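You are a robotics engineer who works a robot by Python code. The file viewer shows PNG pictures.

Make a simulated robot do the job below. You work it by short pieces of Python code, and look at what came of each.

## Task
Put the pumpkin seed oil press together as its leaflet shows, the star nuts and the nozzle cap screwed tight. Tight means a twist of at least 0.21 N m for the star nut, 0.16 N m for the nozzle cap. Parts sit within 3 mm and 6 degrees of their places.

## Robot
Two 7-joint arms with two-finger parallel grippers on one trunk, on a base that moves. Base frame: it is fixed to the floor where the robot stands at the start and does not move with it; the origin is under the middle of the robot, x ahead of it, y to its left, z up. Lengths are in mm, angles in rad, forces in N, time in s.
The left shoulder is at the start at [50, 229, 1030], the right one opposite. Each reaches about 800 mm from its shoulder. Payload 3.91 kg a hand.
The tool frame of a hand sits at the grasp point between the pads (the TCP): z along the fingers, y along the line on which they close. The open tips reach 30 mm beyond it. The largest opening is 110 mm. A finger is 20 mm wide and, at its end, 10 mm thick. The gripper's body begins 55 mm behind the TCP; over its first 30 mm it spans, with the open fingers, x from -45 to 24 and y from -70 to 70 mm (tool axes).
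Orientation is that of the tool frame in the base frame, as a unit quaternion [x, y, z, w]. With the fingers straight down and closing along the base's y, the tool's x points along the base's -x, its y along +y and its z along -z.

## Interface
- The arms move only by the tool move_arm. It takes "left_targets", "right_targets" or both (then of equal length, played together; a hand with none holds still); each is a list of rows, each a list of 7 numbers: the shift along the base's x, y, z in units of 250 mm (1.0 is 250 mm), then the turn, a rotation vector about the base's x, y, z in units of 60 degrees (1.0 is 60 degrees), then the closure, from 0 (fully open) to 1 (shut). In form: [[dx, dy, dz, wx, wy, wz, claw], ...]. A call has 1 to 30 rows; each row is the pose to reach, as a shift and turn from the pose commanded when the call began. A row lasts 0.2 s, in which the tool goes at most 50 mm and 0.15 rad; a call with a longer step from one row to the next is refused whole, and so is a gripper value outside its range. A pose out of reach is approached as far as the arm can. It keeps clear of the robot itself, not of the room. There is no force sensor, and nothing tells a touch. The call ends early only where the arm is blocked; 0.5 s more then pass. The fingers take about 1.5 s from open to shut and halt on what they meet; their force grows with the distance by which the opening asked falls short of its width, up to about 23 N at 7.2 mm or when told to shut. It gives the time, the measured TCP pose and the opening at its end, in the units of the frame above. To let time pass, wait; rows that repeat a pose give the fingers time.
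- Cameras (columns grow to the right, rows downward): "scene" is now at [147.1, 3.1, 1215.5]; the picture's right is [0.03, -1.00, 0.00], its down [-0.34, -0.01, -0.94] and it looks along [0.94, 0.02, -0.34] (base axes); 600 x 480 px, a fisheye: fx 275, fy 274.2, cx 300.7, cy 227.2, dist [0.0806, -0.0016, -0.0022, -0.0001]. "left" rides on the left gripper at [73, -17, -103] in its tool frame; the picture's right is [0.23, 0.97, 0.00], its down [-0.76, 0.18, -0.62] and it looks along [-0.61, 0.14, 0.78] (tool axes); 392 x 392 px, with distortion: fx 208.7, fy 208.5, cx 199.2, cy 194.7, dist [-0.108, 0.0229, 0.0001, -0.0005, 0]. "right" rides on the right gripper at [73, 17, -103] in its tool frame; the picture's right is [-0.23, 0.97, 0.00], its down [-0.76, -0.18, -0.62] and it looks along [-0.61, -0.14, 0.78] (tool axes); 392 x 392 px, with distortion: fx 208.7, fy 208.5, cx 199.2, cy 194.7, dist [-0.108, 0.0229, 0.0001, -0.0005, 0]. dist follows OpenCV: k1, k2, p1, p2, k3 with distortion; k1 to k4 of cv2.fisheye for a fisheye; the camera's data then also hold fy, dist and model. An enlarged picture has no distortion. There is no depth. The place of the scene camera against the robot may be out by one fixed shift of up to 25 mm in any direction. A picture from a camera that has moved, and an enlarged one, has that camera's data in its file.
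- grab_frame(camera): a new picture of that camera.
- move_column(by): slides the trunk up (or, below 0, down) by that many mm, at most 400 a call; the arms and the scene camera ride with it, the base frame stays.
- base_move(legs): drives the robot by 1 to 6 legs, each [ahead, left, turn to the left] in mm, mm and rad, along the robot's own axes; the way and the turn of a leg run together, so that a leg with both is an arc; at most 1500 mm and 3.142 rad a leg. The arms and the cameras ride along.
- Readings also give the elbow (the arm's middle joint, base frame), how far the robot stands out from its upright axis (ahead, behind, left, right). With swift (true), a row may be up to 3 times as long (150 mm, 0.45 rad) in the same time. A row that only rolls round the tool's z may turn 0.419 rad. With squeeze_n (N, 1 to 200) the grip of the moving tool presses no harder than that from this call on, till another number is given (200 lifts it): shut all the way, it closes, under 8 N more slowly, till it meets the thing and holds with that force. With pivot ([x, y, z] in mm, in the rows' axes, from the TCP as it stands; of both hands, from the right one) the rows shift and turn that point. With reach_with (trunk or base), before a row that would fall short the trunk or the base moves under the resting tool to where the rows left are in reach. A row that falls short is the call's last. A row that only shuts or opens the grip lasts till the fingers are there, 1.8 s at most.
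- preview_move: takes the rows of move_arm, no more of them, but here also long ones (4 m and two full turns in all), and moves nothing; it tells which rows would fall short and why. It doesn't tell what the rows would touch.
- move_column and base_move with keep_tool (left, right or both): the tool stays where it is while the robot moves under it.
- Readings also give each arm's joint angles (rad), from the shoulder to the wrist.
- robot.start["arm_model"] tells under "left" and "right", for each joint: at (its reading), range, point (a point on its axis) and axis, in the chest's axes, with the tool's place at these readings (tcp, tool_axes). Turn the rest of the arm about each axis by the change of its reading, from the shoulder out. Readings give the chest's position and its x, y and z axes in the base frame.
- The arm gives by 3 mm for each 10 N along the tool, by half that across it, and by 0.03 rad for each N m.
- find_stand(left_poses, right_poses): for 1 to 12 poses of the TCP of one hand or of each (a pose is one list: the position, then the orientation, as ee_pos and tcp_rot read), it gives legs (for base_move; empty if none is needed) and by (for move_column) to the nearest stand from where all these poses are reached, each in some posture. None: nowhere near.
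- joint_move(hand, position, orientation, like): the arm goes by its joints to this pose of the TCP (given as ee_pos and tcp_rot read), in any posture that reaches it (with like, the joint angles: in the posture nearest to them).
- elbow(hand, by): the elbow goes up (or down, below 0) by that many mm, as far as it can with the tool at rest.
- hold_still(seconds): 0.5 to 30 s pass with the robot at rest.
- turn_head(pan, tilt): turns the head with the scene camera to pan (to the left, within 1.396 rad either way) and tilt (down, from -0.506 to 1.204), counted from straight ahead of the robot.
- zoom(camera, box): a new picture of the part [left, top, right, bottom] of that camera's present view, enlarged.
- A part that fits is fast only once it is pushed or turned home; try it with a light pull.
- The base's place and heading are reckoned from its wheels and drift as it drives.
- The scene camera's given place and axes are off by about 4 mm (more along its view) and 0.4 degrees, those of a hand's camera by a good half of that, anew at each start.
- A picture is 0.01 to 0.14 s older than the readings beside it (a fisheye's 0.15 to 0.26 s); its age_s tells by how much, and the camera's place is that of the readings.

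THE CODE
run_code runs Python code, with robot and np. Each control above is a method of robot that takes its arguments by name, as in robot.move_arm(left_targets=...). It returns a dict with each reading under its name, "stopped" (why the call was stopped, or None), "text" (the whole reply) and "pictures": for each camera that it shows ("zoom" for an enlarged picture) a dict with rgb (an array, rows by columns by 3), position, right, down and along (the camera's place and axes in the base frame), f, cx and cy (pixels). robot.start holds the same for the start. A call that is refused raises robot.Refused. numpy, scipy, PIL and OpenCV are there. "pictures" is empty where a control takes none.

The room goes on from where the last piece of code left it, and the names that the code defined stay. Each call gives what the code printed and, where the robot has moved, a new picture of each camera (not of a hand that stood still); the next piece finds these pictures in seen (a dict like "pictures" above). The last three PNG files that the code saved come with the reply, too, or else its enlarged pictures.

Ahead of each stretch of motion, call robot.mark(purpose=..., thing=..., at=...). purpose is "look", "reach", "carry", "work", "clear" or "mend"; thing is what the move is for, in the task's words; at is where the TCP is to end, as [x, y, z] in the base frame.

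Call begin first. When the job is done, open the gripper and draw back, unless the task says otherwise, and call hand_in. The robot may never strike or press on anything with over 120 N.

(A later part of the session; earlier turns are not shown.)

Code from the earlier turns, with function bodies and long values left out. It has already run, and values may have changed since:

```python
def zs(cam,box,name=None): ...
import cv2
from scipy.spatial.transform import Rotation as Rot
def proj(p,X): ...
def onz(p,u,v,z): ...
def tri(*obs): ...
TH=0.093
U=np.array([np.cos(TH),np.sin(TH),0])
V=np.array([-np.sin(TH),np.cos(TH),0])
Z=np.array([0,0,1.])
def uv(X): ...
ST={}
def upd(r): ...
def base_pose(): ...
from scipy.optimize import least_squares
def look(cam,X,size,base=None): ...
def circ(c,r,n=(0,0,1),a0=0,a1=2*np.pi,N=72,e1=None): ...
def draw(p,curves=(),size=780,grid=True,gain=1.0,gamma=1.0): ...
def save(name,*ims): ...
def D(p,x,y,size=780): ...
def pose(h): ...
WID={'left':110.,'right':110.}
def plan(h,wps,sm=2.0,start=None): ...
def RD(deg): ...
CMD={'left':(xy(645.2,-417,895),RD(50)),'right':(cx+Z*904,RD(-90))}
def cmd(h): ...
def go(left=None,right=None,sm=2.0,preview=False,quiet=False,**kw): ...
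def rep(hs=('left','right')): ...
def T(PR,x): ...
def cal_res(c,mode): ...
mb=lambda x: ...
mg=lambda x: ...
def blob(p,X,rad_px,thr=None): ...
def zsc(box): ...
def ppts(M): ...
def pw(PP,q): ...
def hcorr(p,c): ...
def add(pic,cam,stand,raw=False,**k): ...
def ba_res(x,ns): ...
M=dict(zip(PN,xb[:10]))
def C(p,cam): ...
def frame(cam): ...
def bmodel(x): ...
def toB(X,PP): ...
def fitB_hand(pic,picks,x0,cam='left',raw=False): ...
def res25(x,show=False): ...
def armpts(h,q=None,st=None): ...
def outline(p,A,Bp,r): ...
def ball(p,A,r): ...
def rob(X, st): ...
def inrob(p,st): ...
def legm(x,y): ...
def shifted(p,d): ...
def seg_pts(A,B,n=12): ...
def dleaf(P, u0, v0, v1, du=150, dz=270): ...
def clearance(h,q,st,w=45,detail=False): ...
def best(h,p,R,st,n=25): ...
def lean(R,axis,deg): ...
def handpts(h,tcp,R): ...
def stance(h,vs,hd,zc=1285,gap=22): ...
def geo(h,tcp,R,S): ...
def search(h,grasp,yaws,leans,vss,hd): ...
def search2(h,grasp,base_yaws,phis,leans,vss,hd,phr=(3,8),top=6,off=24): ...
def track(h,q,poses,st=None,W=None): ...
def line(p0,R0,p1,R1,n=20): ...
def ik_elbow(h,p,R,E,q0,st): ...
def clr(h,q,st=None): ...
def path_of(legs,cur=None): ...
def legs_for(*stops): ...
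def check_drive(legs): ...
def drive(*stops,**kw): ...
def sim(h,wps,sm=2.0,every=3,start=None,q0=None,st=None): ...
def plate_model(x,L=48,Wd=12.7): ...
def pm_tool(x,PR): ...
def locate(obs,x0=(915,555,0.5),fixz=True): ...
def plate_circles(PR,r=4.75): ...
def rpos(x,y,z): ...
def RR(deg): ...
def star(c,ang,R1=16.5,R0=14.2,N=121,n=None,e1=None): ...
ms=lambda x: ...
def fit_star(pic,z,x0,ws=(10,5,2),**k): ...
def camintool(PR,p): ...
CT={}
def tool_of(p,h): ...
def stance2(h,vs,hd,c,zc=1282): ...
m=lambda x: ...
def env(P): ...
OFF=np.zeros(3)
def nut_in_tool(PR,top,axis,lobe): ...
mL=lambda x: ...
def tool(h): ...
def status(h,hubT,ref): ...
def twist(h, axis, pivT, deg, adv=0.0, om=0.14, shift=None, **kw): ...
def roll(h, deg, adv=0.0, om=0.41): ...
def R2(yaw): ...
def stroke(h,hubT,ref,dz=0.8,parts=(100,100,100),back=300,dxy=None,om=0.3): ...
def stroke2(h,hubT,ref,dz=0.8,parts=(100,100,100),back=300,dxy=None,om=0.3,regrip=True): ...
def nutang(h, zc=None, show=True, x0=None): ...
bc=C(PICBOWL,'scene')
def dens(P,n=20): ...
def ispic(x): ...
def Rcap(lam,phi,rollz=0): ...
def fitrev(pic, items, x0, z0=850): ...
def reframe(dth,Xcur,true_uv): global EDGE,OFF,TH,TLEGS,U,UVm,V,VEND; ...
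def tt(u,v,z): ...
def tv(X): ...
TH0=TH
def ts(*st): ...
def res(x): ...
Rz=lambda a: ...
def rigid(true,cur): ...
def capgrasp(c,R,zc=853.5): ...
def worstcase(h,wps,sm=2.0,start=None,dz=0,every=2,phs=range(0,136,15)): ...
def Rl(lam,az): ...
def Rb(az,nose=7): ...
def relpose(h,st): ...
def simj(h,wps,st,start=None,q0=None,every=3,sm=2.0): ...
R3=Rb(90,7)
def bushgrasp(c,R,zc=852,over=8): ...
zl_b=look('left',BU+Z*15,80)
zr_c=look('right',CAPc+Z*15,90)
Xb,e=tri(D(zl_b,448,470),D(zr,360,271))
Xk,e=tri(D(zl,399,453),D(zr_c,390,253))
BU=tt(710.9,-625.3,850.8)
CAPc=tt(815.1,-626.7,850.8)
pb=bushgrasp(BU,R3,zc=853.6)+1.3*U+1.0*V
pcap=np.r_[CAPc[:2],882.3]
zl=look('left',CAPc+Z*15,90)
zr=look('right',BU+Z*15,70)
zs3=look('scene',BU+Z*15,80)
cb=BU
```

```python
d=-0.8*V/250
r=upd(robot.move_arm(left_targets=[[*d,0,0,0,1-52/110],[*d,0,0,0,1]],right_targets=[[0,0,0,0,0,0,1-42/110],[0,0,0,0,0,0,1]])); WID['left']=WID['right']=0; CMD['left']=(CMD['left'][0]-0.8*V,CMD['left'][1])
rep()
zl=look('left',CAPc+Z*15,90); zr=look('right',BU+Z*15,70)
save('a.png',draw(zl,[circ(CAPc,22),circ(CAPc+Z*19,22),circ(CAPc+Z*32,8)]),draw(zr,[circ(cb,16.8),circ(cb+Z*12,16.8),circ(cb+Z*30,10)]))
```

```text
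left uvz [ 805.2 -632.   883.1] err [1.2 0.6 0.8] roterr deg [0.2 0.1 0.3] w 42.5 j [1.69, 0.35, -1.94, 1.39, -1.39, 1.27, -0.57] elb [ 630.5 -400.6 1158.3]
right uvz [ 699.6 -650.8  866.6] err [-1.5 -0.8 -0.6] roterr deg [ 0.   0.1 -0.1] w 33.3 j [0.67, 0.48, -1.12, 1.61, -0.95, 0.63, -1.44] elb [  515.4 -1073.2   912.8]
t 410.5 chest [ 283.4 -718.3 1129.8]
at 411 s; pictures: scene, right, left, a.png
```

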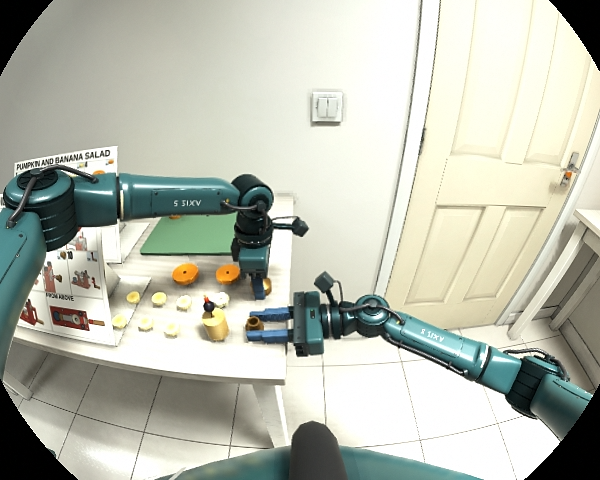

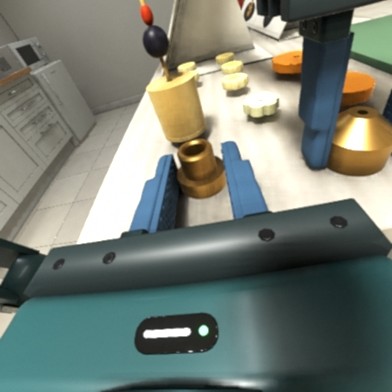

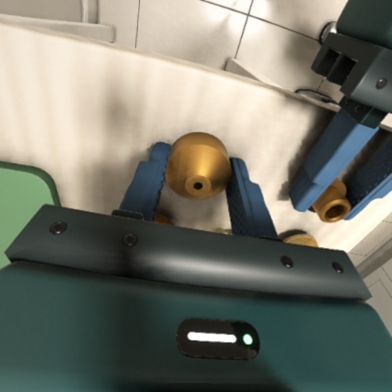

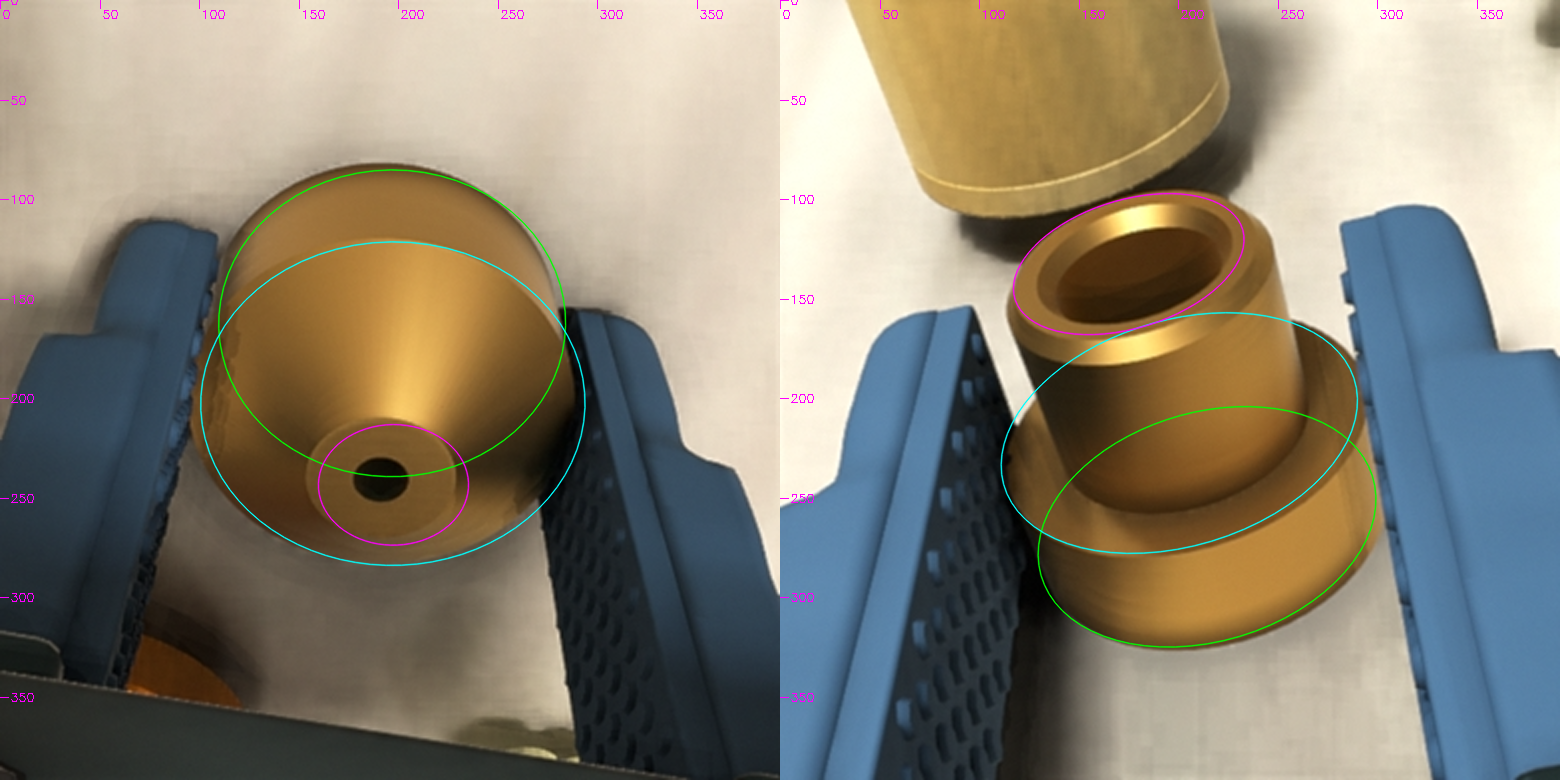

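```python
PL=tool_of(zl,'left'); PRb=tool_of(zr,'right')
CAPL=dict(tip=PL[1].T@(onz(*D(zl,381,479),882.8)-PL[0]),ax=PL[1].T@Z); CAPL['rim']=CAPL['tip']-32*CAPL['ax']
BUR=dict(top=PRb[1].T@(onz(*D(zr,358,276),880.8)-PRb[0]),ax=PRb[1].T@Z); BUR['base']=BUR['top']-30*BUR['ax']
print({k:np.round(v,2).tolist() for k,v in CAPL.items()},{k:np.round(v,2).tolist() for k,v in BUR.items()})
def Rside(psi):
    # tool z along -V; psi: camera direction, 0 up, +90 toward the robot (-u)... grows clockwise seen from behind the hand
    x=Z; z=-V; R=np.stack([x,np.cross(z,x),z],1); return lean(R,z,psi)
print('psi=90 camera dir',uv(Rside(90)[:,0]).round(2))
for (bu,bv,hd,zc) in[(385,460,0,1130),(385,460,0,1220),(385,530,0,1130)]:
    st=(bu+OFF[0],bv+OFF[1],hd,zc); print(bu,bv,zc)
    q,e=simj('left',[dict(p=tt(800,760,1130),R=RD(90)),dict(p=tt(900,790,1030),R=Rside(0)),dict(p=tt(909.6,742,980))],st,every=0)
    pts=armpts('left',q,st)[0]; print('elbow',tv(pts[3]))
```

```text
{'tip': [0.21, -0.23, 0.84], 'ax': [-0.0, 0.0, -1.0], 'rim': [0.3, -0.29, 32.84]} {'top': [15.65, 0.48, 16.98], 'ax': [0.99, -0.0, -0.12], 'base': [-14.12, 0.48, 20.7]}
psi=90 camera dir [-1.  0. -0.]
385 460 1130
rows 23 max step 0.14 min margin 0.23 end [1.32, 0.95, -1.68, 1.01, 0.06, 1.51, -1.91]
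elbow [ 625.7  928.8 1079. ]
385 460 1220
rows 22 max step 0.15 min margin 0.34 end [1.15, 0.78, -1.7, 0.72, 0.09, 1.63, -2.08]
elbow [ 647.7  893.3 1122.6]
385 530 1130
rows 22 max step 0.14 min margin 0.3 end [1.26, 0.92, -1.56, 1.19, -0.01, 1.3, -1.87]
elbow [ 628.6  993.7 1067.5]
at 411 s; pictures: none, as the robot has not moved
```

```python
pl0=cmd('left')[0]; pr0=cmd('right')[0]
plT=rpos(400,240,1160); prT=rpos(400,-240,1160)
Wl=[dict(d=Z*45,v=20),dict(p=pl0+Z*170,R=RD(120)),dict(p=(pl0+plT)/2*[1,1,0]+Z*1140,R=RD(185)),dict(p=plT,R=RD(250))]
Wr=[dict(d=Z*22,v=14),dict(p=pr0+Z*70-V*70,R=Rb(90,15)),dict(p=prT,R=lean(RD(-90),U,7))]
st0=(*uv([*ST['chest position'][:2],0])[:2],np.degrees(base_pose()[2]-TH),ST['chest position'][2])
simj('left',Wl,st0,every=0); simj('right',Wr,st0,every=3); sim('left',Wl,every=0)
print(uv(lean(RD(-90),U,7)@BUR['ax']).round(3),uv(lean(RD(-90),U,-7)@BUR['ax']).round(3))
```

```text
rows 25 max step 0.14 min margin 0.35 end [2.56, 0.82, -2.14, 1.78, -0.92, 1.66, 2.03]
0 [ 712. -645.  871.] [0.68, 0.48, -1.12, 1.61, -0.95, 0.62, -1.43] elb [  527. -1070.   914.] wr [ 712. -834.  894.]
3 [ 712. -696.  925.] [0.85, 0.68, -1.17, 1.81, -1.0, 0.62, -1.18] elb [  536. -1125.   969.] wr [ 712. -881.  968.]
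6 [ 707. -786. 1003.] [1.27, 0.94, -1.27, 2.0, -1.12, 0.9, -0.73] elb [  532. -1183.  1077.] wr [ 707. -941. 1112.]
9 [ 700. -870. 1081.] [1.63, 0.99, -1.26, 1.95, -1.11, 1.44, -0.56] elb [  526. -1193.  1146.] wr [ 700. -968. 1244.]
12 [ 695. -948. 1153.] [1.88, 0.94, -1.27, 1.8, -1.14, 1.92, -0.57] elb [  529. -1183.  1196.] wr [ 695. -978. 1341.]
13 [ 694. -955. 1160.] [1.9, 0.93, -1.28, 1.78, -1.15, 1.96, -0.58] elb [  529. -1181.  1201.] wr [ 694. -978. 1349.]
rows 14 max step 0.18 min margin 0.04 end [1.9, 0.93, -1.28, 1.78, -1.15, 1.96, -0.58]
worst {'fore': 97, 'upper': 98, 'hand': 91, 'tip': 7, 'lim': 0.35, 'err': -0.0}
[-0.   1.   0.2] [-0.  1.  0.]
at 411 s; pictures: none, as the robot has not moved
```

```python
RBI=lean(RD(-90),U,-7)
prT=rpos(390,-250,1120); plT=rpos(390,250,1150)
Wl=[dict(d=Z*45,v=20),dict(p=pl0+Z*170,R=RD(120)),dict(p=(pl0+plT)/2*[1,1,0]+Z*1135,R=RD(185)),dict(p=plT,R=RD(250))]
Wr=[dict(d=Z*22,v=14),dict(p=pr0+Z*70-V*70,R=Rb(90,15)),dict(p=prT,R=RBI)]
robot.mark(purpose='carry',thing='nozzle cap and bush',at=plT.tolist())
go(left=Wl,right=Wr)
def inhand():
    PL=tool('left'); zl=look('left',T(PL,[0,0,18]),90); PL=tool_of(zl,'left'); ax=PL[1]@CAPL['ax']
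    a=draw(zl,[circ(T(PL,CAPL['rim']),22,n=ax),circ(T(PL,CAPL['rim']+19*CAPL['ax']),22,n=ax),circ(T(PL,CAPL['tip']),8,n=ax)])
    PR=tool('right'); zr=look('right',T(PR,[0,0,18]),70); PR=tool_of(zr,'right'); ax=PR[1]@BUR['ax']
    b=draw(zr,[circ(T(PR,BUR['base']),16.8,n=ax),circ(T(PR,BUR['base']+12*BUR['ax']),16.8,n=ax),circ(T(PR,BUR['top']),10,n=ax)])
    return a,b
save('a.png',*inhand())
stops=ts((265,-560,0),(265,300,0),(372,462,0))
w=check_drive(legs_for(*stops)); print(np.round(legs_for(*stops),2).tolist())
```

```text
left uvz [ 676.9 -470.  1150.9] err [0.8 0.3 0.9] roterr deg [ 0.1 -0.2 -0. ] w 42.5 j [2.56, 0.87, -2.15, 1.84, -0.95, 1.65, 2.04] elb [ 461.5 -263.2 1302. ]
right uvz [ 670.8 -970.9 1119.4] err [-2.  -0.6 -0.6] roterr deg [ 0.2  0.  -0.2] w 33.3 j [2.02, 0.94, -1.53, 1.92, -1.24, 1.95, -0.55] elb [  509.1 -1187.1  1220.9]
t 416.0 chest [ 284.5 -717.1 1132. ]
clearances {'thigh': 170, 'tleg': 72, 'left': 102, 'lefttip': 105, 'right': 75, 'righttip': 83}
[[-31.1, 152.53, 0.01], [0.0, 860.0, 0.0], [107.0, 162.0, 0.0]]
at 416 s; pictures: scene, right, left, a.png
```

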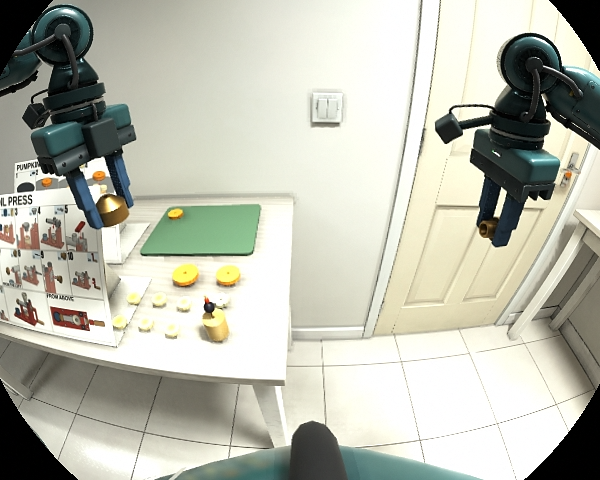

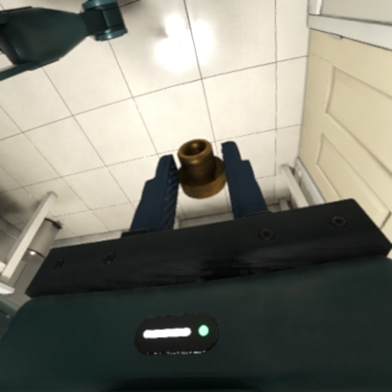

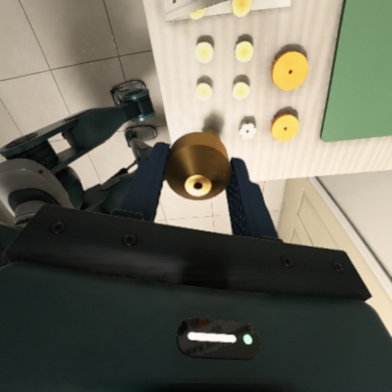

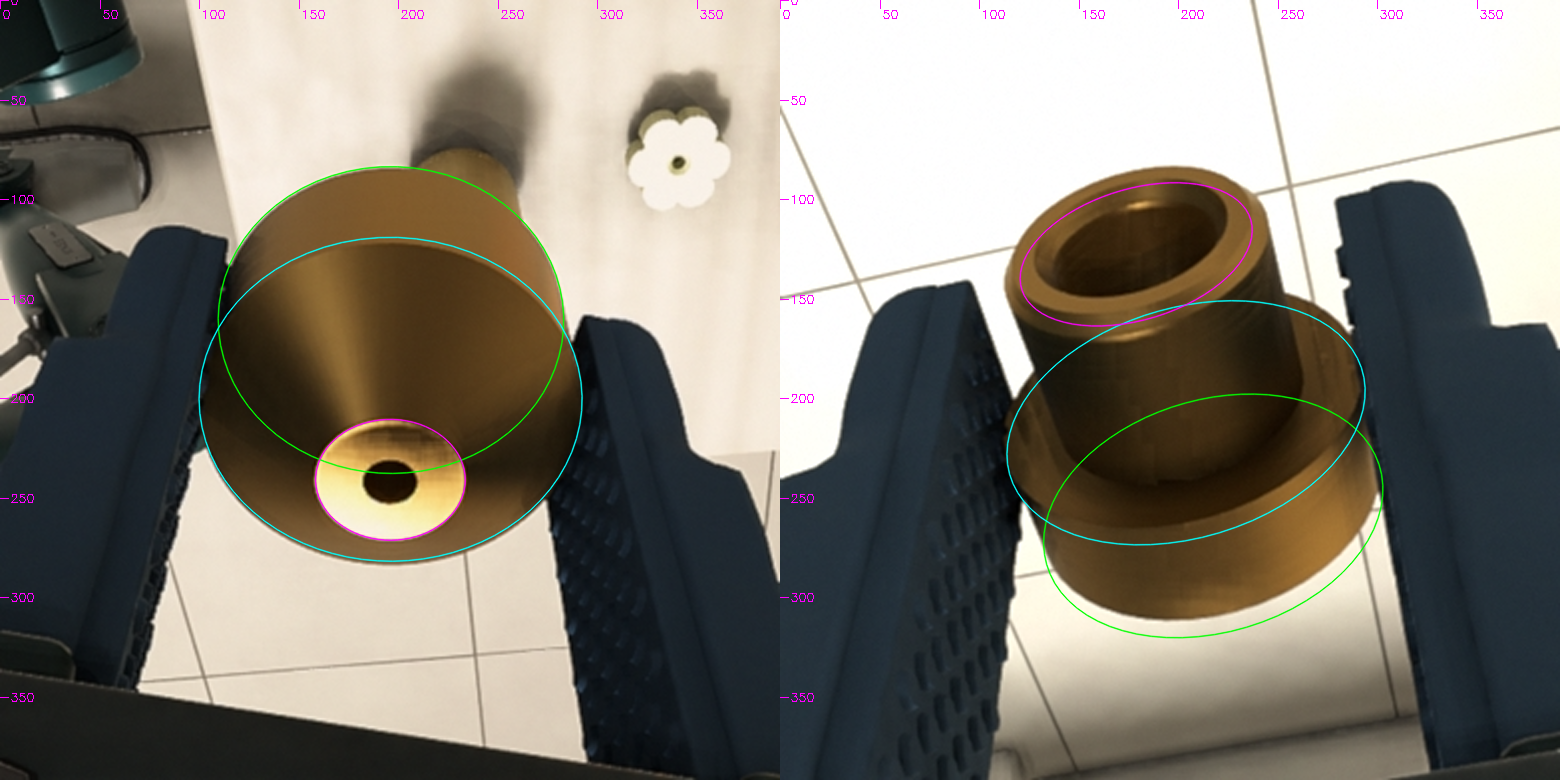

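```python
def bushzoom():
    z=zs('right',[160,130,240,210]); return z
z0=bushzoom(); upd(robot.hold_still(seconds=2.0)); z1=bushzoom()
g0=z0['rgb'].astype(np.float32).mean(2); g1=z1['rgb'].astype(np.float32).mean(2)
sl=(slice(50,330),slice(110,290)); print(cv2.phaseCorrelate(g0[sl].copy(),g1[sl].copy(),cv2.createHanningWindow((180,280),cv2.CV_32F)))
save('a.png',draw(z0,gamma=0.7),draw(z1,gamma=0.7))
```

```text
((-0.06869701631259773, 0.033680361416429605), 0.9241335282355179)
at 418 s; pictures: scene, a.png
```

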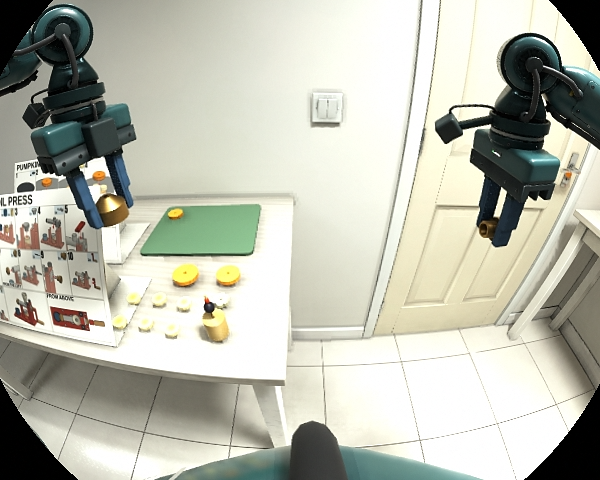

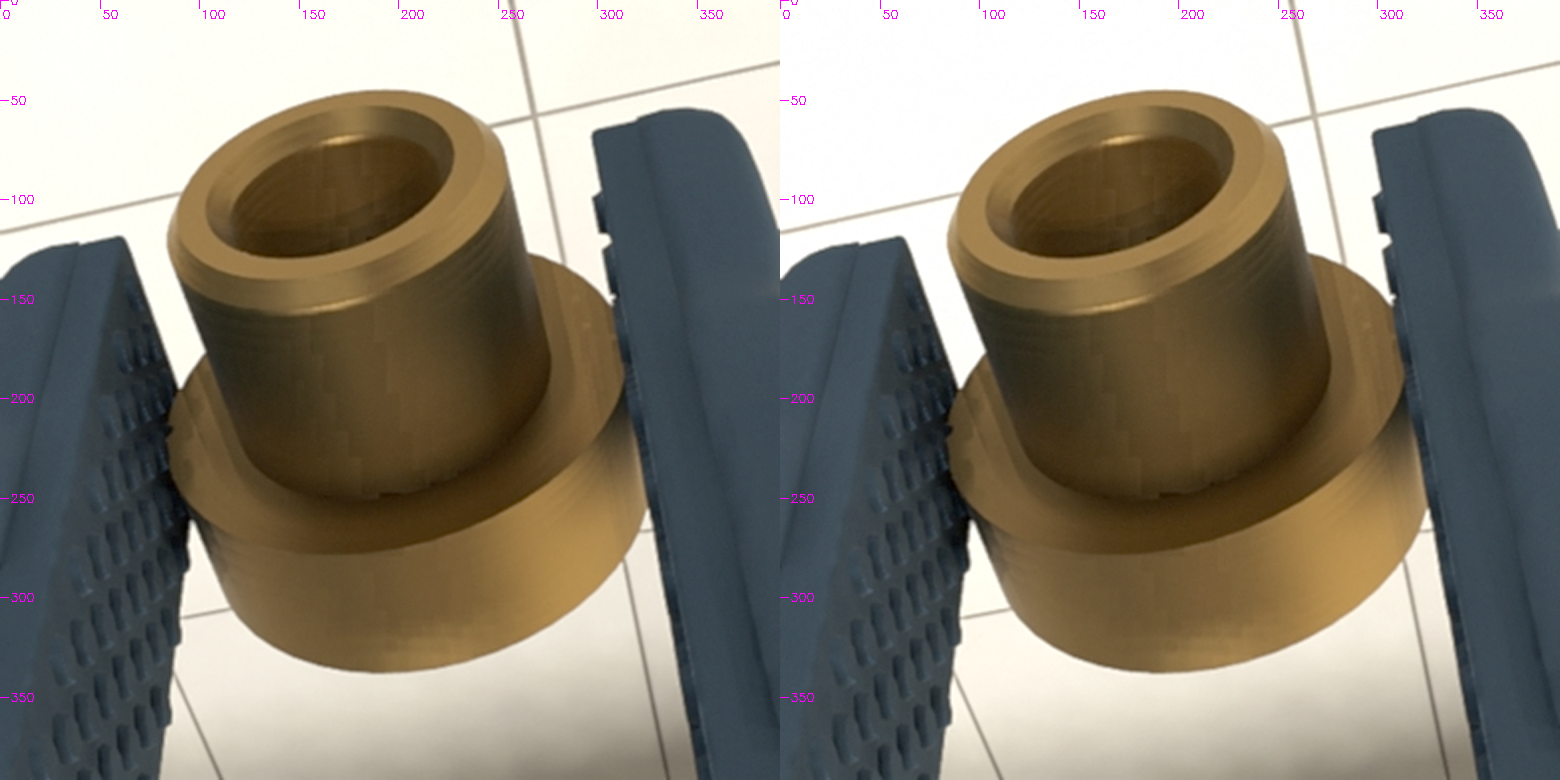

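```python
BUSHREF=z1
robot.mark(purpose='carry',thing='nozzle cap',at=tt(909.6,742,980).tolist())
drive(*stops)
print('base',tv(np.r_[base_pose()[:2],0]),np.degrees(base_pose()[2]-TH))
p=frame('scene'); pc=C(p,'scene')
z=look('scene',tt(905,640,920),330,base=pc); z['hd']=base_pose()[2]; zP=z
z1=bushzoom(); g1=z1['rgb'].astype(np.float32).mean(2)
print(ppts(M))
save('a.png',draw(zP,size=1000),draw(z1,gamma=0.7))
```

```text
base [356.6 439.9] 0.1
base [367.7 445.    0. ] 0.13754935415698852
{'bFL': (np.float64(-39.96880703034832), np.float64(131.78093544181476), np.float64(866.4503192338519)), 'bBL': (np.float64(39.96880703034832), np.float64(131.78093544181476), np.float64(866.4503192338519)), 'bFR': (np.float64(-39.96880703034832), np.float64(-29.32241183527255), np.float64(866.4503192338519)), 'bBR': (np.float64(39.96880703034832), np.float64(-29.32241183527255), np.float64(866.4503192338519)), 's1': (np.float64(-33.960020210742705), 0, 1022.0), 's2': (np.float64(33.960020210742705), 0, 1022.0), 'ring2': (0, np.float64(70.17166177925229), np.float64(865.4503192338519)), 'ear1': (np.float64(-21.505444364758212), np.float64(114.13297377046892), np.float64(973.0355775982484)), 'ear2': (np.float64(21.505444364758212), np.float64(114.13297377046892), np.float64(973.0355775982484))}
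at 429 s; pictures: scene, right, left, a.png
```

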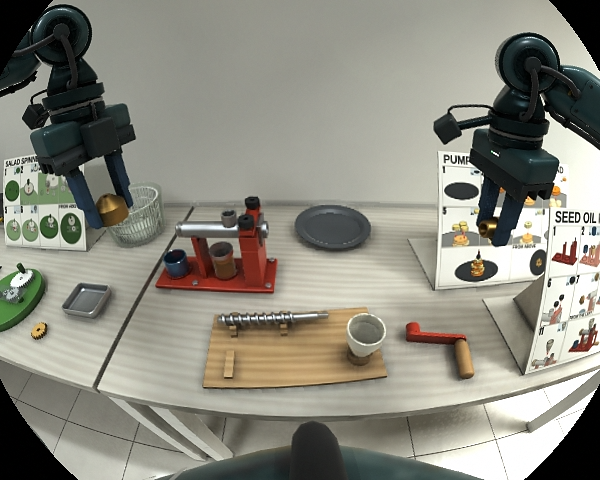

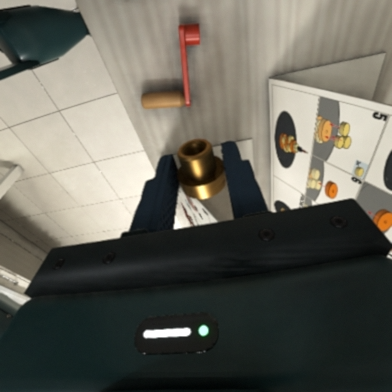

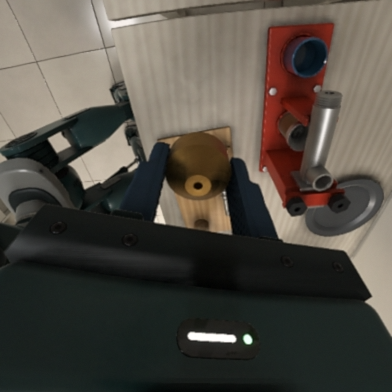

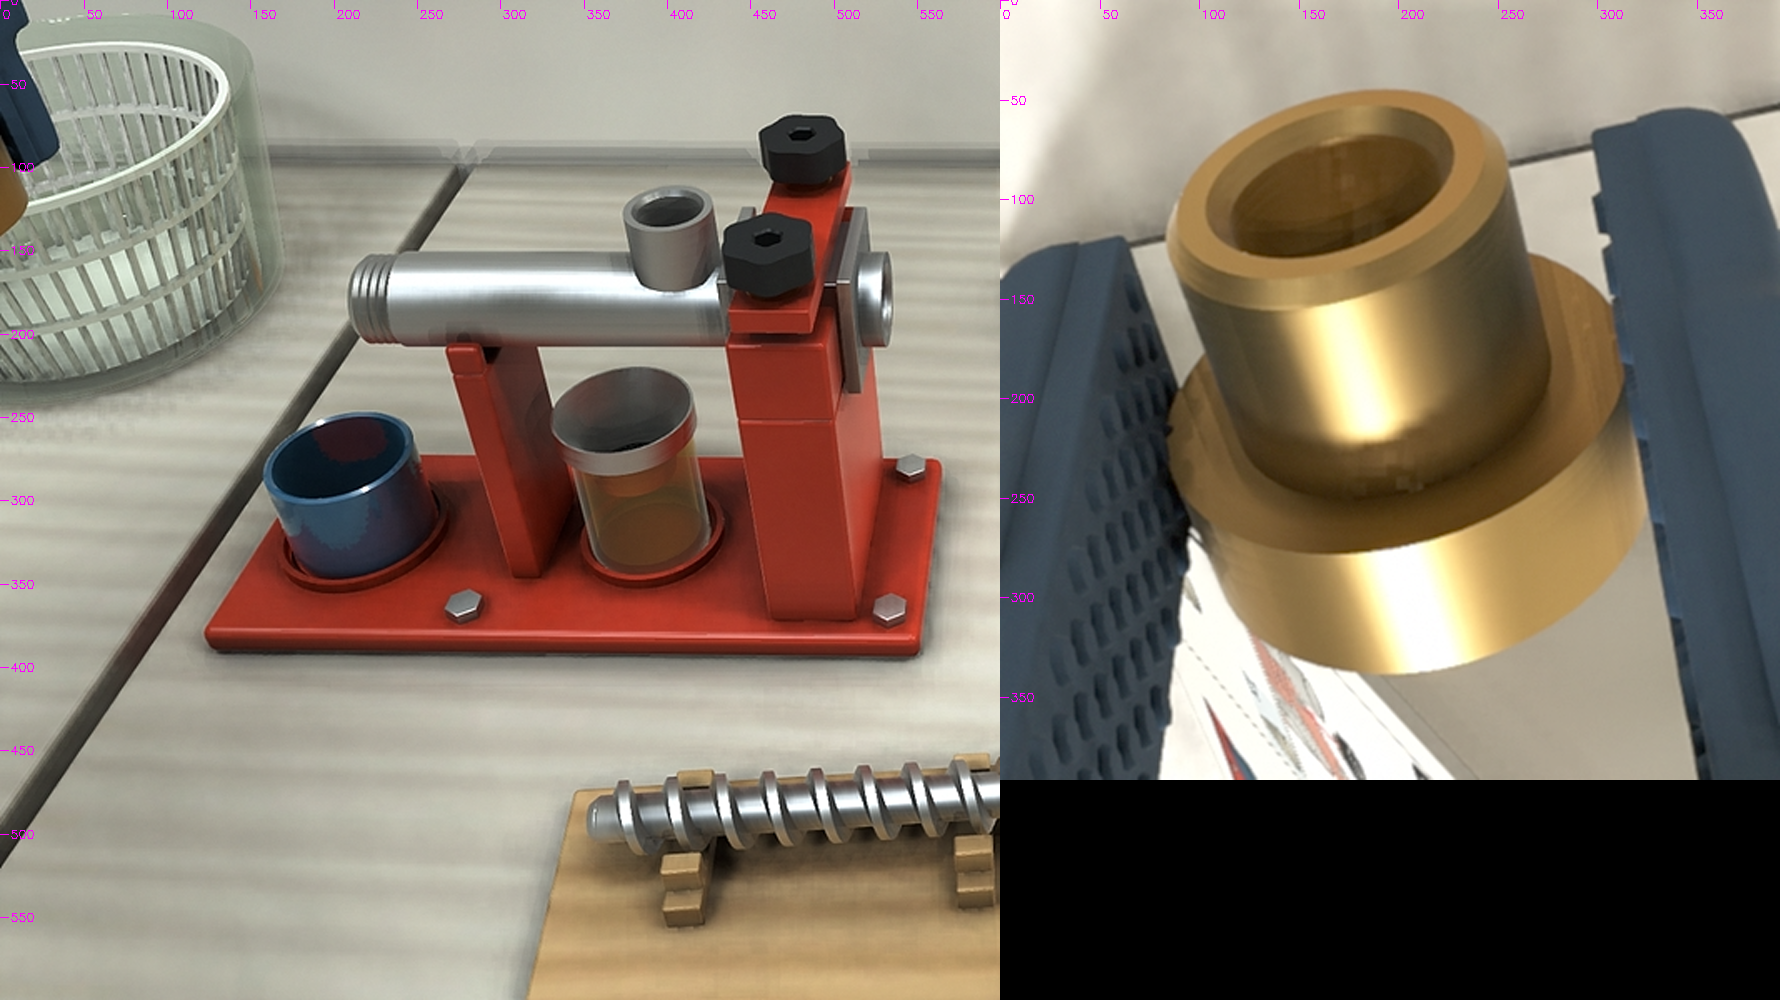

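```python
zL=zs('left',[205,20,392,230]); zB=zsc([95,170,185,260])
save('a.png',draw(zL,size=1000,gamma=0.8),draw(zB))
```

```text
at 429 s; pictures: a.png
```

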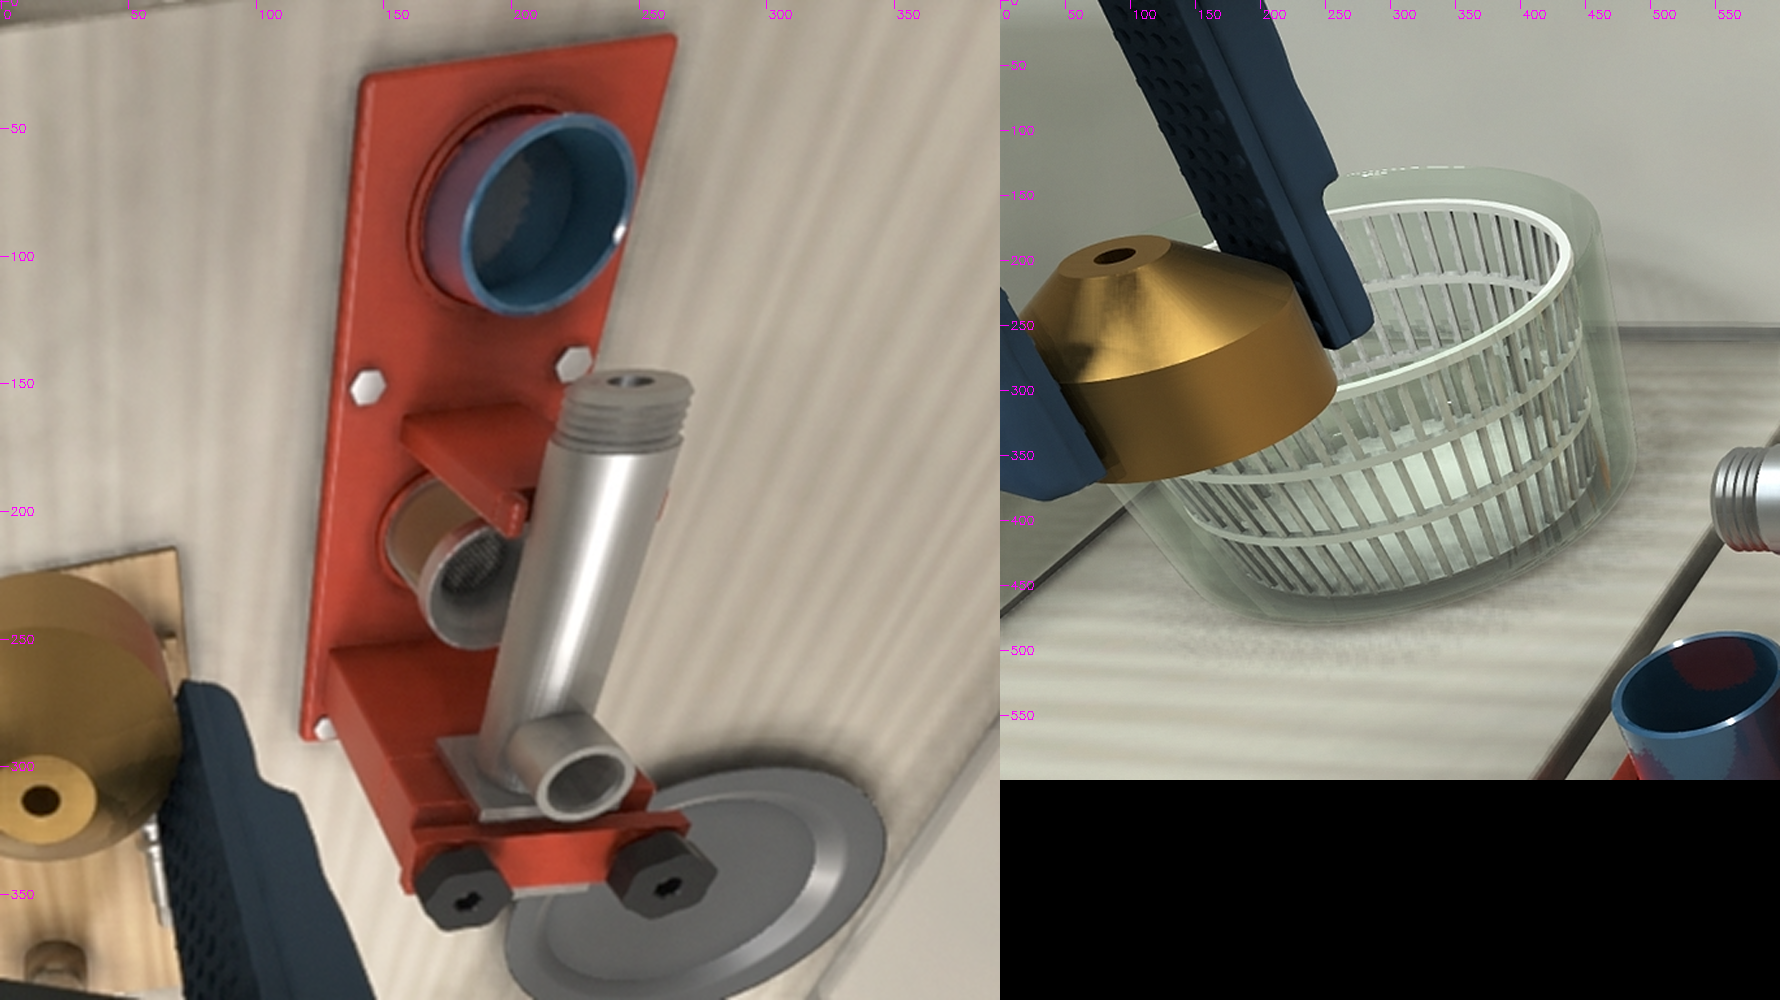

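```python
PT=ppts(M); PT.update(n1=(-33.96,0,1026.2),n2=(33.96,0,1026.2),thr=(0,41.5,1017),noz=(0,153,980))
def locate2(obs,x0,free=()):
    def res(x):
        o=[]
        for pic,size,d in obs:
            for n,q in d.items():
                X=pw(x[:3],PT[n])+Z*x[3]; o.extend((proj(pic,X)-D(pic,*q,size)[1:])*np.linalg.norm(X-pic['position'])/pic['f'])
        return np.r_[o,x[3]*0.2]
    s=least_squares(res,[*x0,0]); print('press',np.round(s.x,2).tolist(),'rms',round(float(np.sqrt(np.mean(s.fun**2))),2),np.round(s.fun,1).tolist()); return s.x
zPc=C(zP,'scene')
oS=(zPc,1000,dict(n1=(767,238),n2=(800,134),bFL=(463,602),bFR=(889,608),bBR=(911,464),thr=(668,208)))
oL=(zL,1000,dict(n1=(467,901),n2=(668,888),bFL=(369,387),bBL=(575,364),thr=(585,780),noz=(630,381)))
x0=(909+OFF[0],556+OFF[1],0)
xS=locate2([oS],x0); xL=locate2([oL],x0); xB=locate2([oS,oL],x0)
X,e=tri(D(zPc,767,238,1000),D(zL,467,901,1000)); print(uv(X).round(1),e)
X,e=tri(D(zPc,668,208,1000),D(zL,585,780,1000)); print(uv(X).round(1),e)
X,e=tri(D(zPc,463,602,1000),D(zL,369,387,1000)); print(uv(X).round(1),e)
```

```text
press [918.25, 545.38, -0.16, 0.28] rms 0.38 [0.0, 0.3, 0.4, 0.6, -0.3, -0.0, 0.4, -0.6, 0.1, 0.3, -0.6, -0.5, 0.1]
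press [915.37, 540.82, -0.56, 1.9] rms 0.99 [-0.2, -0.2, -0.2, -1.1, -1.6, 0.5, -1.4, 0.4, 0.9, 0.4, 2.3, 0.0, 0.4]
press [913.33, 542.9, -0.63, 4.48] rms 1.31 [0.9, -0.6, 2.0, -0.8, -0.4, -0.2, 1.7, 0.3, 2.1, 0.6, 0.2, -1.7, -1.0, 0.3, -0.2, -0.6, -2.6, -1.3, -1.7, -1.5, 0.6, 0.4, 2.4, -1.9, 0.9]
[ 879.7  544.  1030.4] [0.6, 0.6]
[ 913.4  584.5 1020.4] [0.5, 0.5]
[876.3 674.5 870.5] [1.2, 1.2]
at 429 s; pictures: none, as the robot has not moved
```

```python
PP=np.array([915.5,541.5,-0.4]); reframe(0,pw(PP,(0,0,850)),(909.6,556.6))
PPs=xS[:3]
def pw_old(q):
    U0=np.array([np.cos(TH0),np.sin(TH0),0]); V0=np.array([-np.sin(TH0),np.cos(TH0),0]); PPo=(911.3,559.3,0.8); q=np.array(q,float); c,s_=np.cos(np.radians(PPo[2])),np.sin(np.radians(PPo[2]))
    return np.multiply.outer(PPo[0]+c*q[...,0]-s_*q[...,1],U0)+np.multiply.outer(PPo[1]+s_*q[...,0]+c*q[...,1],V0)+np.multiply.outer(q[...,2],Z)
zBc=C(zB,'scene'); th=np.linspace(0,2*np.pi,240)
def ring(a,b,r,z): return np.c_[a+r*np.cos(th),b+r*np.sin(th),0*th+z]
def dmin(pic,P,px):
    q=proj(pic,P); t=np.array(D(pic,*px)[1:]); A=q[:-1]; B=q[1:]-A; s=np.clip(((t-A)*B).sum(1)/(B*B).sum(1),0,1); return np.linalg.norm(A+B*s[:,None]-t,axis=1).min()*780/pic['rgb'].shape[1]
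views_=[(zBc,lambda q:pw(PPs,q),[(345,176),(460,167),(540,174),(590,205),(140,228)],[(340,622),(260,612),(450,607),(550,570),(625,505)],[(440,201),(520,209),(570,250),(530,310),(400,380)]),
        (bc,pw_old,[(276,272),(300,232),(480,148),(540,158),(564,188)],[(440,405),(380,397),(500,387),(550,345)],[(299,275),(340,310),(400,311),(490,282),(549,212),(500,168),(400,188)])]
def res(x):
    o=[]
    for pic,f,top,bot,bask in views_:
        o+=[dmin(pic,f(ring(x[0],x[1],x[2],x[3])),p_) for p_ in top]+[dmin(pic,f(ring(x[0],x[1],x[4],851)),p_) for p_ in bot]+[dmin(pic,f(ring(x[0],x[1],x[5],x[6])),p_) for p_ in bask]
    return o
s=least_squares(res,[168,390,100,960,88,86,948]); xbw=s.x; print(xbw.round(1),np.round(s.fun,1))
save('a.png',*[draw(pic,[f(ring(*xbw[:4])),f(ring(xbw[0],xbw[1],xbw[4],851)),f(ring(xbw[0],xbw[1],xbw[5],xbw[6]))]) for pic,f,_,_,_ in views_])
```

```text
TH 0.1025993108859688 OFF [  5.9 -15.1   0. ]
[167.6 384.3  97.6 966.7  77.2  84.9 955.5] [1.8 1.6 1.  1.6 4.4 4.6 5.2 0.2 5.3 7.2 0.7 0.6 2.2 2.8 3.8 3.7 5.9 0.7
 1.  0.2 1.  1.4 0.9 3.2 6.5 0.6 1.7 0.4 1.6 0.3 5. ]
at 429 s; pictures: a.png
```

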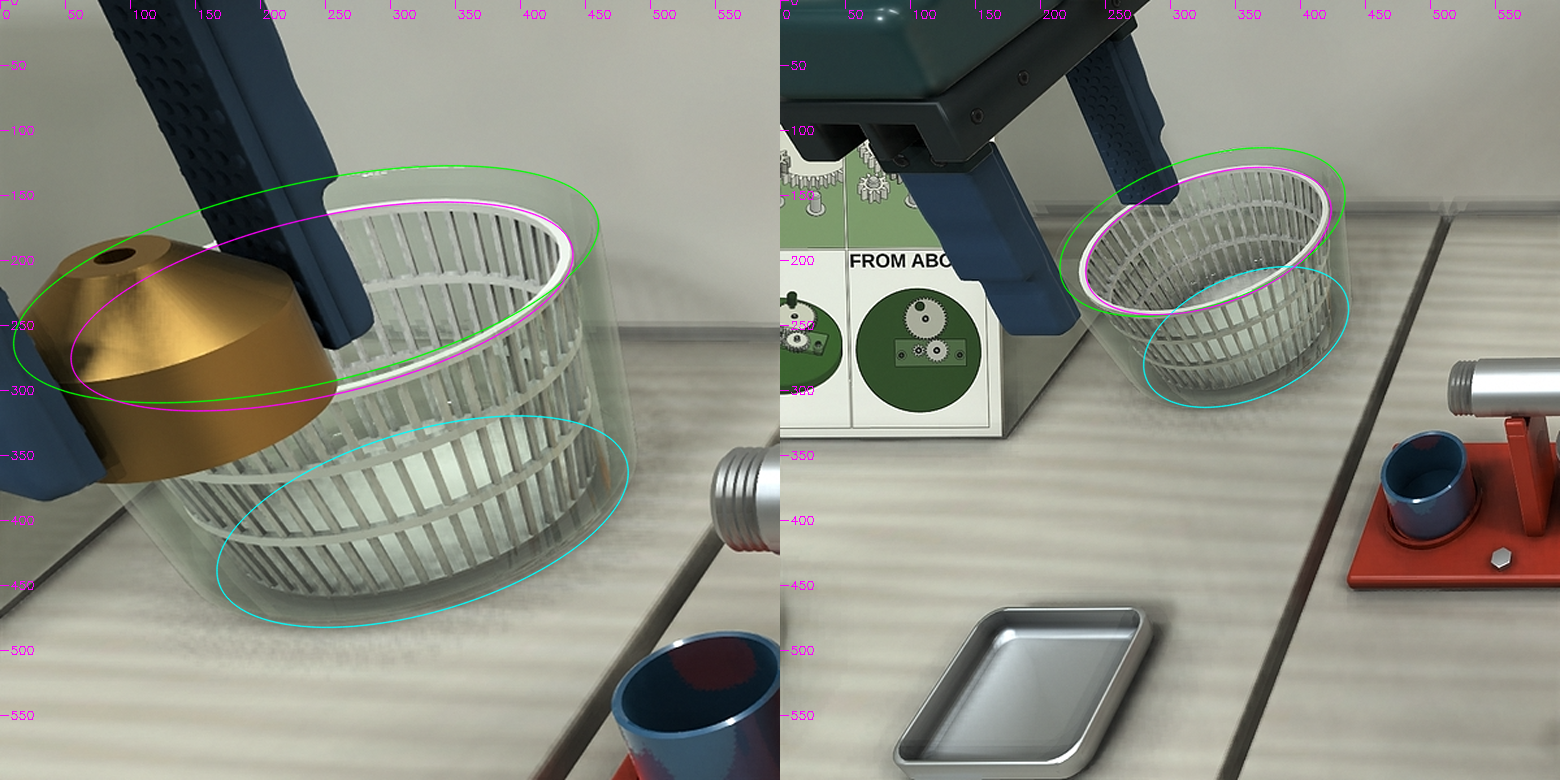

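```python
def cambox(h,PR,hw=15,back=30,front=1):
    c,A=CT[h]; cs=[c+A@np.array([x,y,z_]) for x in(-hw,hw) for y in(-hw,hw) for z_ in(-back,front)]
    order=[0,1,3,2,0,4,5,7,6,4,5,1,3,7,6,2]; return np.array([T(PR,cs[i]) for i in order])
ims=[]
for h in('right','left'):
    PR=pose(h); X=T(PR,CT[h][0]); z=look('scene',X,110,base=pc); z['hd']=base_pose()[2]
    ims.append(draw(C(z,'scene'),[cambox(h,PR)],gamma=0.7))
save('a.png',*ims)
```

```text
at 429 s; pictures: a.png
```

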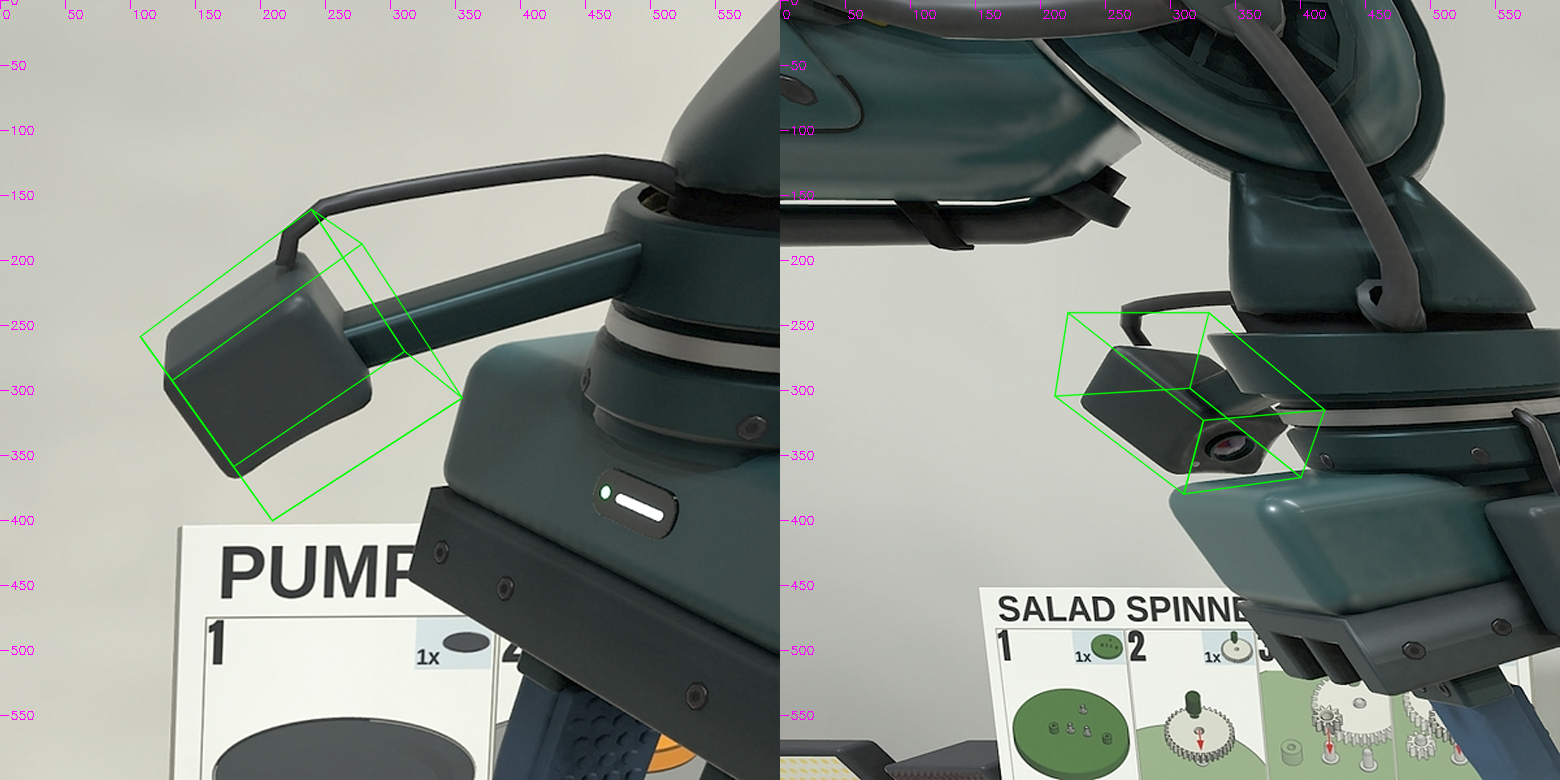

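```python
def dbowl(P):
    q=np.array([toB(X,PP) for X in P]); r=np.hypot(q[:,0]-167.6,q[:,1]-384.3); zz=np.clip(q[:,2],850,967); Rr=77+(98-77)*(zz-850)/117
    return np.hypot(np.maximum(r-Rr,0),q[:,2]-zz)
def dcup(P):
    q=np.array([toB(X,PP) for X in P]); r=np.hypot(q[:,0],q[:,1]-187); return np.hypot(np.maximum(r-27,0),np.maximum(q[:,2]-907,0))
def handcloud(h,PR,w=44):
    c,A=CT[h]; cam=[c+A@np.array([x,y,z_]) for x in(-12.5,0,12.5) for y in(-12.5,0,12.5) for z_ in(-27,-14,0)]
    body=[[x,y,z_] for x in(-24,24) for y in(-70,0,70) for z_ in(-55,-105)]+[[-47,y,z_] for y in(-20,20) for z_ in(-60,-108)]
    fing=[[x,s*(w/2+13),z_] for x in(-10,10) for s in(1,-1) for z_ in(30,-50)]
    wr=[[45*np.cos(a),45*np.sin(a),z_] for a in np.linspace(0,2*np.pi,12,endpoint=False) for z_ in(-120,-160,-190,-220)]
    return [np.array([T(PR,x) for x in g]) for g in(cam,body,fing,wr)]
Bv=pw(PP,(0,1,0))-pw(PP,(0,0,0)); Av=pw(PP,(1,0,0))-pw(PP,(0,0,0))
def Rside(psi):
    x=Z; z_=-Bv; R=np.stack([x,np.cross(z_,x),z_],1); return lean(R,z_,psi)
for b_ in(205,186,178,172):
    o=[]
    for psi in range(-270,60,5):
        g=handcloud('left',(pw(PP,(0,b_,980)),Rside(psi))); o.append([dbowl(g[0]).min(),dbowl(g[1]).min(),dbowl(g[3]).min(),dcup(np.vstack(g)).min(),np.vstack(g)[:,2].min()-850,psi])
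    o=np.array(o); print(b_,'cam/body/wrist-bowl,cup,table',o[:,:5].min(0).round(),'at psi',o[o[:,0].argmin(),5])
st0=(*uv([*ST['chest position'][:2],0])[:2],np.degrees(base_pose()[2]-TH),ST['chest position'][2])
def Rmix(t,psi_end=-255):
    # tilt from straight down to along -b while rolling back
    yaw0=250; R0=RD(yaw0); Rend=Rside(psi_end); tilt=Rot.from_rotvec(-Av*np.pi/2*t).as_matrix(); full=Rot.from_rotvec(-Av*np.pi/2).as_matrix()
    rel=Rot.from_matrix((full@R0).T@Rend).as_rotvec(); return tilt@R0@Rot.from_rotvec(rel*t).as_matrix()
print(np.degrees(Rot.from_matrix((Rot.from_rotvec(-Av*np.pi/2).as_matrix()@RD(250)).T@Rside(-255)).as_rotvec()))
Wl=[dict(p=pw(PP,(-110,190,1110)),R=Rmix(.33)),dict(p=pw(PP,(-65,215,1050)),R=Rmix(.67)),dict(p=pw(PP,(-15,215,995)),R=Rmix(1)),dict(p=pw(PP,(0,203,980)),v=12)]
q,e=simj('left',Wl,st0,every=2)
org,rows=plan('left',Wl,2.0,start=cmd('left'))
print(np.round([[min(dbowl(np.vstack(handcloud('left',(p_,R_.as_matrix())))).min(),999),dcup(np.vstack(handcloud('left',(p_,R_.as_matrix())))).min()] for p_,R_,w in rows]).T)
```

```text
205 cam/body/wrist-bowl,cup,table [ 0. 22. 26. 37. 27.] at psi -100.0
186 cam/body/wrist-bowl,cup,table [ 7. 35. 26. 27. 27.] at psi -90.0
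178 cam/body/wrist-bowl,cup,table [14. 41. 27. 19. 27.] at psi -90.0
172 cam/body/wrist-bowl,cup,table [18. 45. 26. 13. 27.] at psi -75.0
[ -0.   -0.  -94.6]
0 [ 746.  708. 1149.] [2.55, 0.88, -2.15, 1.83, -0.94, 1.64, 2.04] elb [ 526.  914. 1300.] wr [ 747.  714. 1339.]
2 [ 764.  721. 1136.] [2.5, 0.95, -2.18, 1.75, -0.88, 1.59, 2.09] elb [ 526.  927. 1281.] wr [ 770.  756. 1323.]
4 [ 785.  736. 1122.] [2.44, 1.02, -2.2, 1.67, -0.8, 1.51, 2.15] elb [ 524.  940. 1259.] wr [ 790.  805. 1298.]
6 [ 804.  749. 1105.] [2.35, 1.07, -2.21, 1.57, -0.7, 1.44, 2.19] elb [ 525.  948. 1239.] wr [ 808.  850. 1266.]
8 [ 820.  758. 1084.] [2.24, 1.08, -2.22, 1.46, -0.54, 1.42, 2.2] elb [ 534.  950. 1221.] wr [ 828.  887. 1224.]
10 [ 836.  767. 1063.] [2.1, 1.08, -2.22, 1.35, -0.35, 1.4, 2.22] elb [ 544.  951. 1203.] wr [ 842.  919. 1176.]
12 [ 853.  772. 1043.] [1.95, 1.05, -2.21, 1.21, -0.15, 1.44, 2.24] elb [ 562.  945. 1184.] wr [ 857.  943. 1126.]
14 [ 871.  772. 1023.] [1.77, 0.95, -2.18, 1.02, 0.07, 1.56, 2.29] elb [ 592.  928. 1159.] wr [ 879.  955. 1073.]
16 [ 888.  772. 1003.] [1.59, 0.85, -2.14, 0.82, 0.28, 1.68, 2.4] elb [ 617.  907. 1125.] wr [ 893.  961. 1018.]
18 [904. 765. 987.] [1.48, 0.76, -2.11, 0.65, 0.39, 1.75, 2.46] elb [ 636.  886. 1099.] wr [906. 955. 987.]
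20 [911. 760. 980.] [1.44, 0.71, -2.11, 0.59, 0.4, 1.77, 2.46] elb [ 643.  875. 1091.] wr [912. 950. 980.]
rows 21 max step 0.11 min margin 0.24 end [1.44, 0.71, -2.11, 0.59, 0.4, 1.77, 2.46]
[[319. 308. 293. 278. 262. 242. 221. 200. 180. 162. 146. 134. 115.  91.
   71.  59.  59.  44.  35.  29.  26.]
 [237. 228. 216. 204. 193. 182. 170. 156. 143. 131. 118. 107.  95.  84.
   74.  66.  58.  50.  43.  38.  37.]]
at 429 s; pictures: none, as the robot has not moved
```

```python
r=go(left=Wl,preview=True); assert 'every row' in r['text']
robot.mark(purpose='carry',thing='nozzle cap',at=pw(PP,(0,186,980)).tolist())
go(left=Wl)
zl=look('left',pw(PP,(0,130,980)),150); PL=tool_of(zl,'left'); zsn=look('scene',pw(PP,(0,160,980)),90,base=C(frame('scene'),'scene')); zsn['hd']=base_pose()[2]
def barrelcur(PP_,dz=0): return [circ(pw(PP_,(0,b_,980+dz)),r_,n=Bv) for b_,r_ in((153,16),(140,17),(90,17),(40,17))]
def capcur(PL): 
    ax=PL[1]@CAPL['ax']; return [circ(T(PL,CAPL['rim']),22,n=ax),circ(T(PL,CAPL['rim']+19*CAPL['ax']),22,n=ax),circ(T(PL,CAPL['tip']),8,n=ax)]
print('rim',toB(T(PL,CAPL['rim']),PP).round(1))
save('a.png',draw(zl,barrelcur(PP)+capcur(PL),gamma=0.8),draw(C(zsn,'scene'),barrelcur(PPs)+capcur(PL)))
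save('b.png',draw(zl,gamma=0.8),draw(zsn))
```

```text
21 rows: every row is in reach
left uvz [916.  744.3 979.1] err [-0.9 -0.2 -0.9] roterr deg [0.2 0.1 0. ] w 42.5 j [1.41, 0.73, -2.0, 0.58, 0.32, 1.76, 2.49] elb [ 644.6  864.3 1085.8]
t 433.7 chest [ 356.3  438.9 1133.2]
rim [ -0.2 169.2 981. ]
at 434 s; pictures: scene, left, a.png, b.png
```

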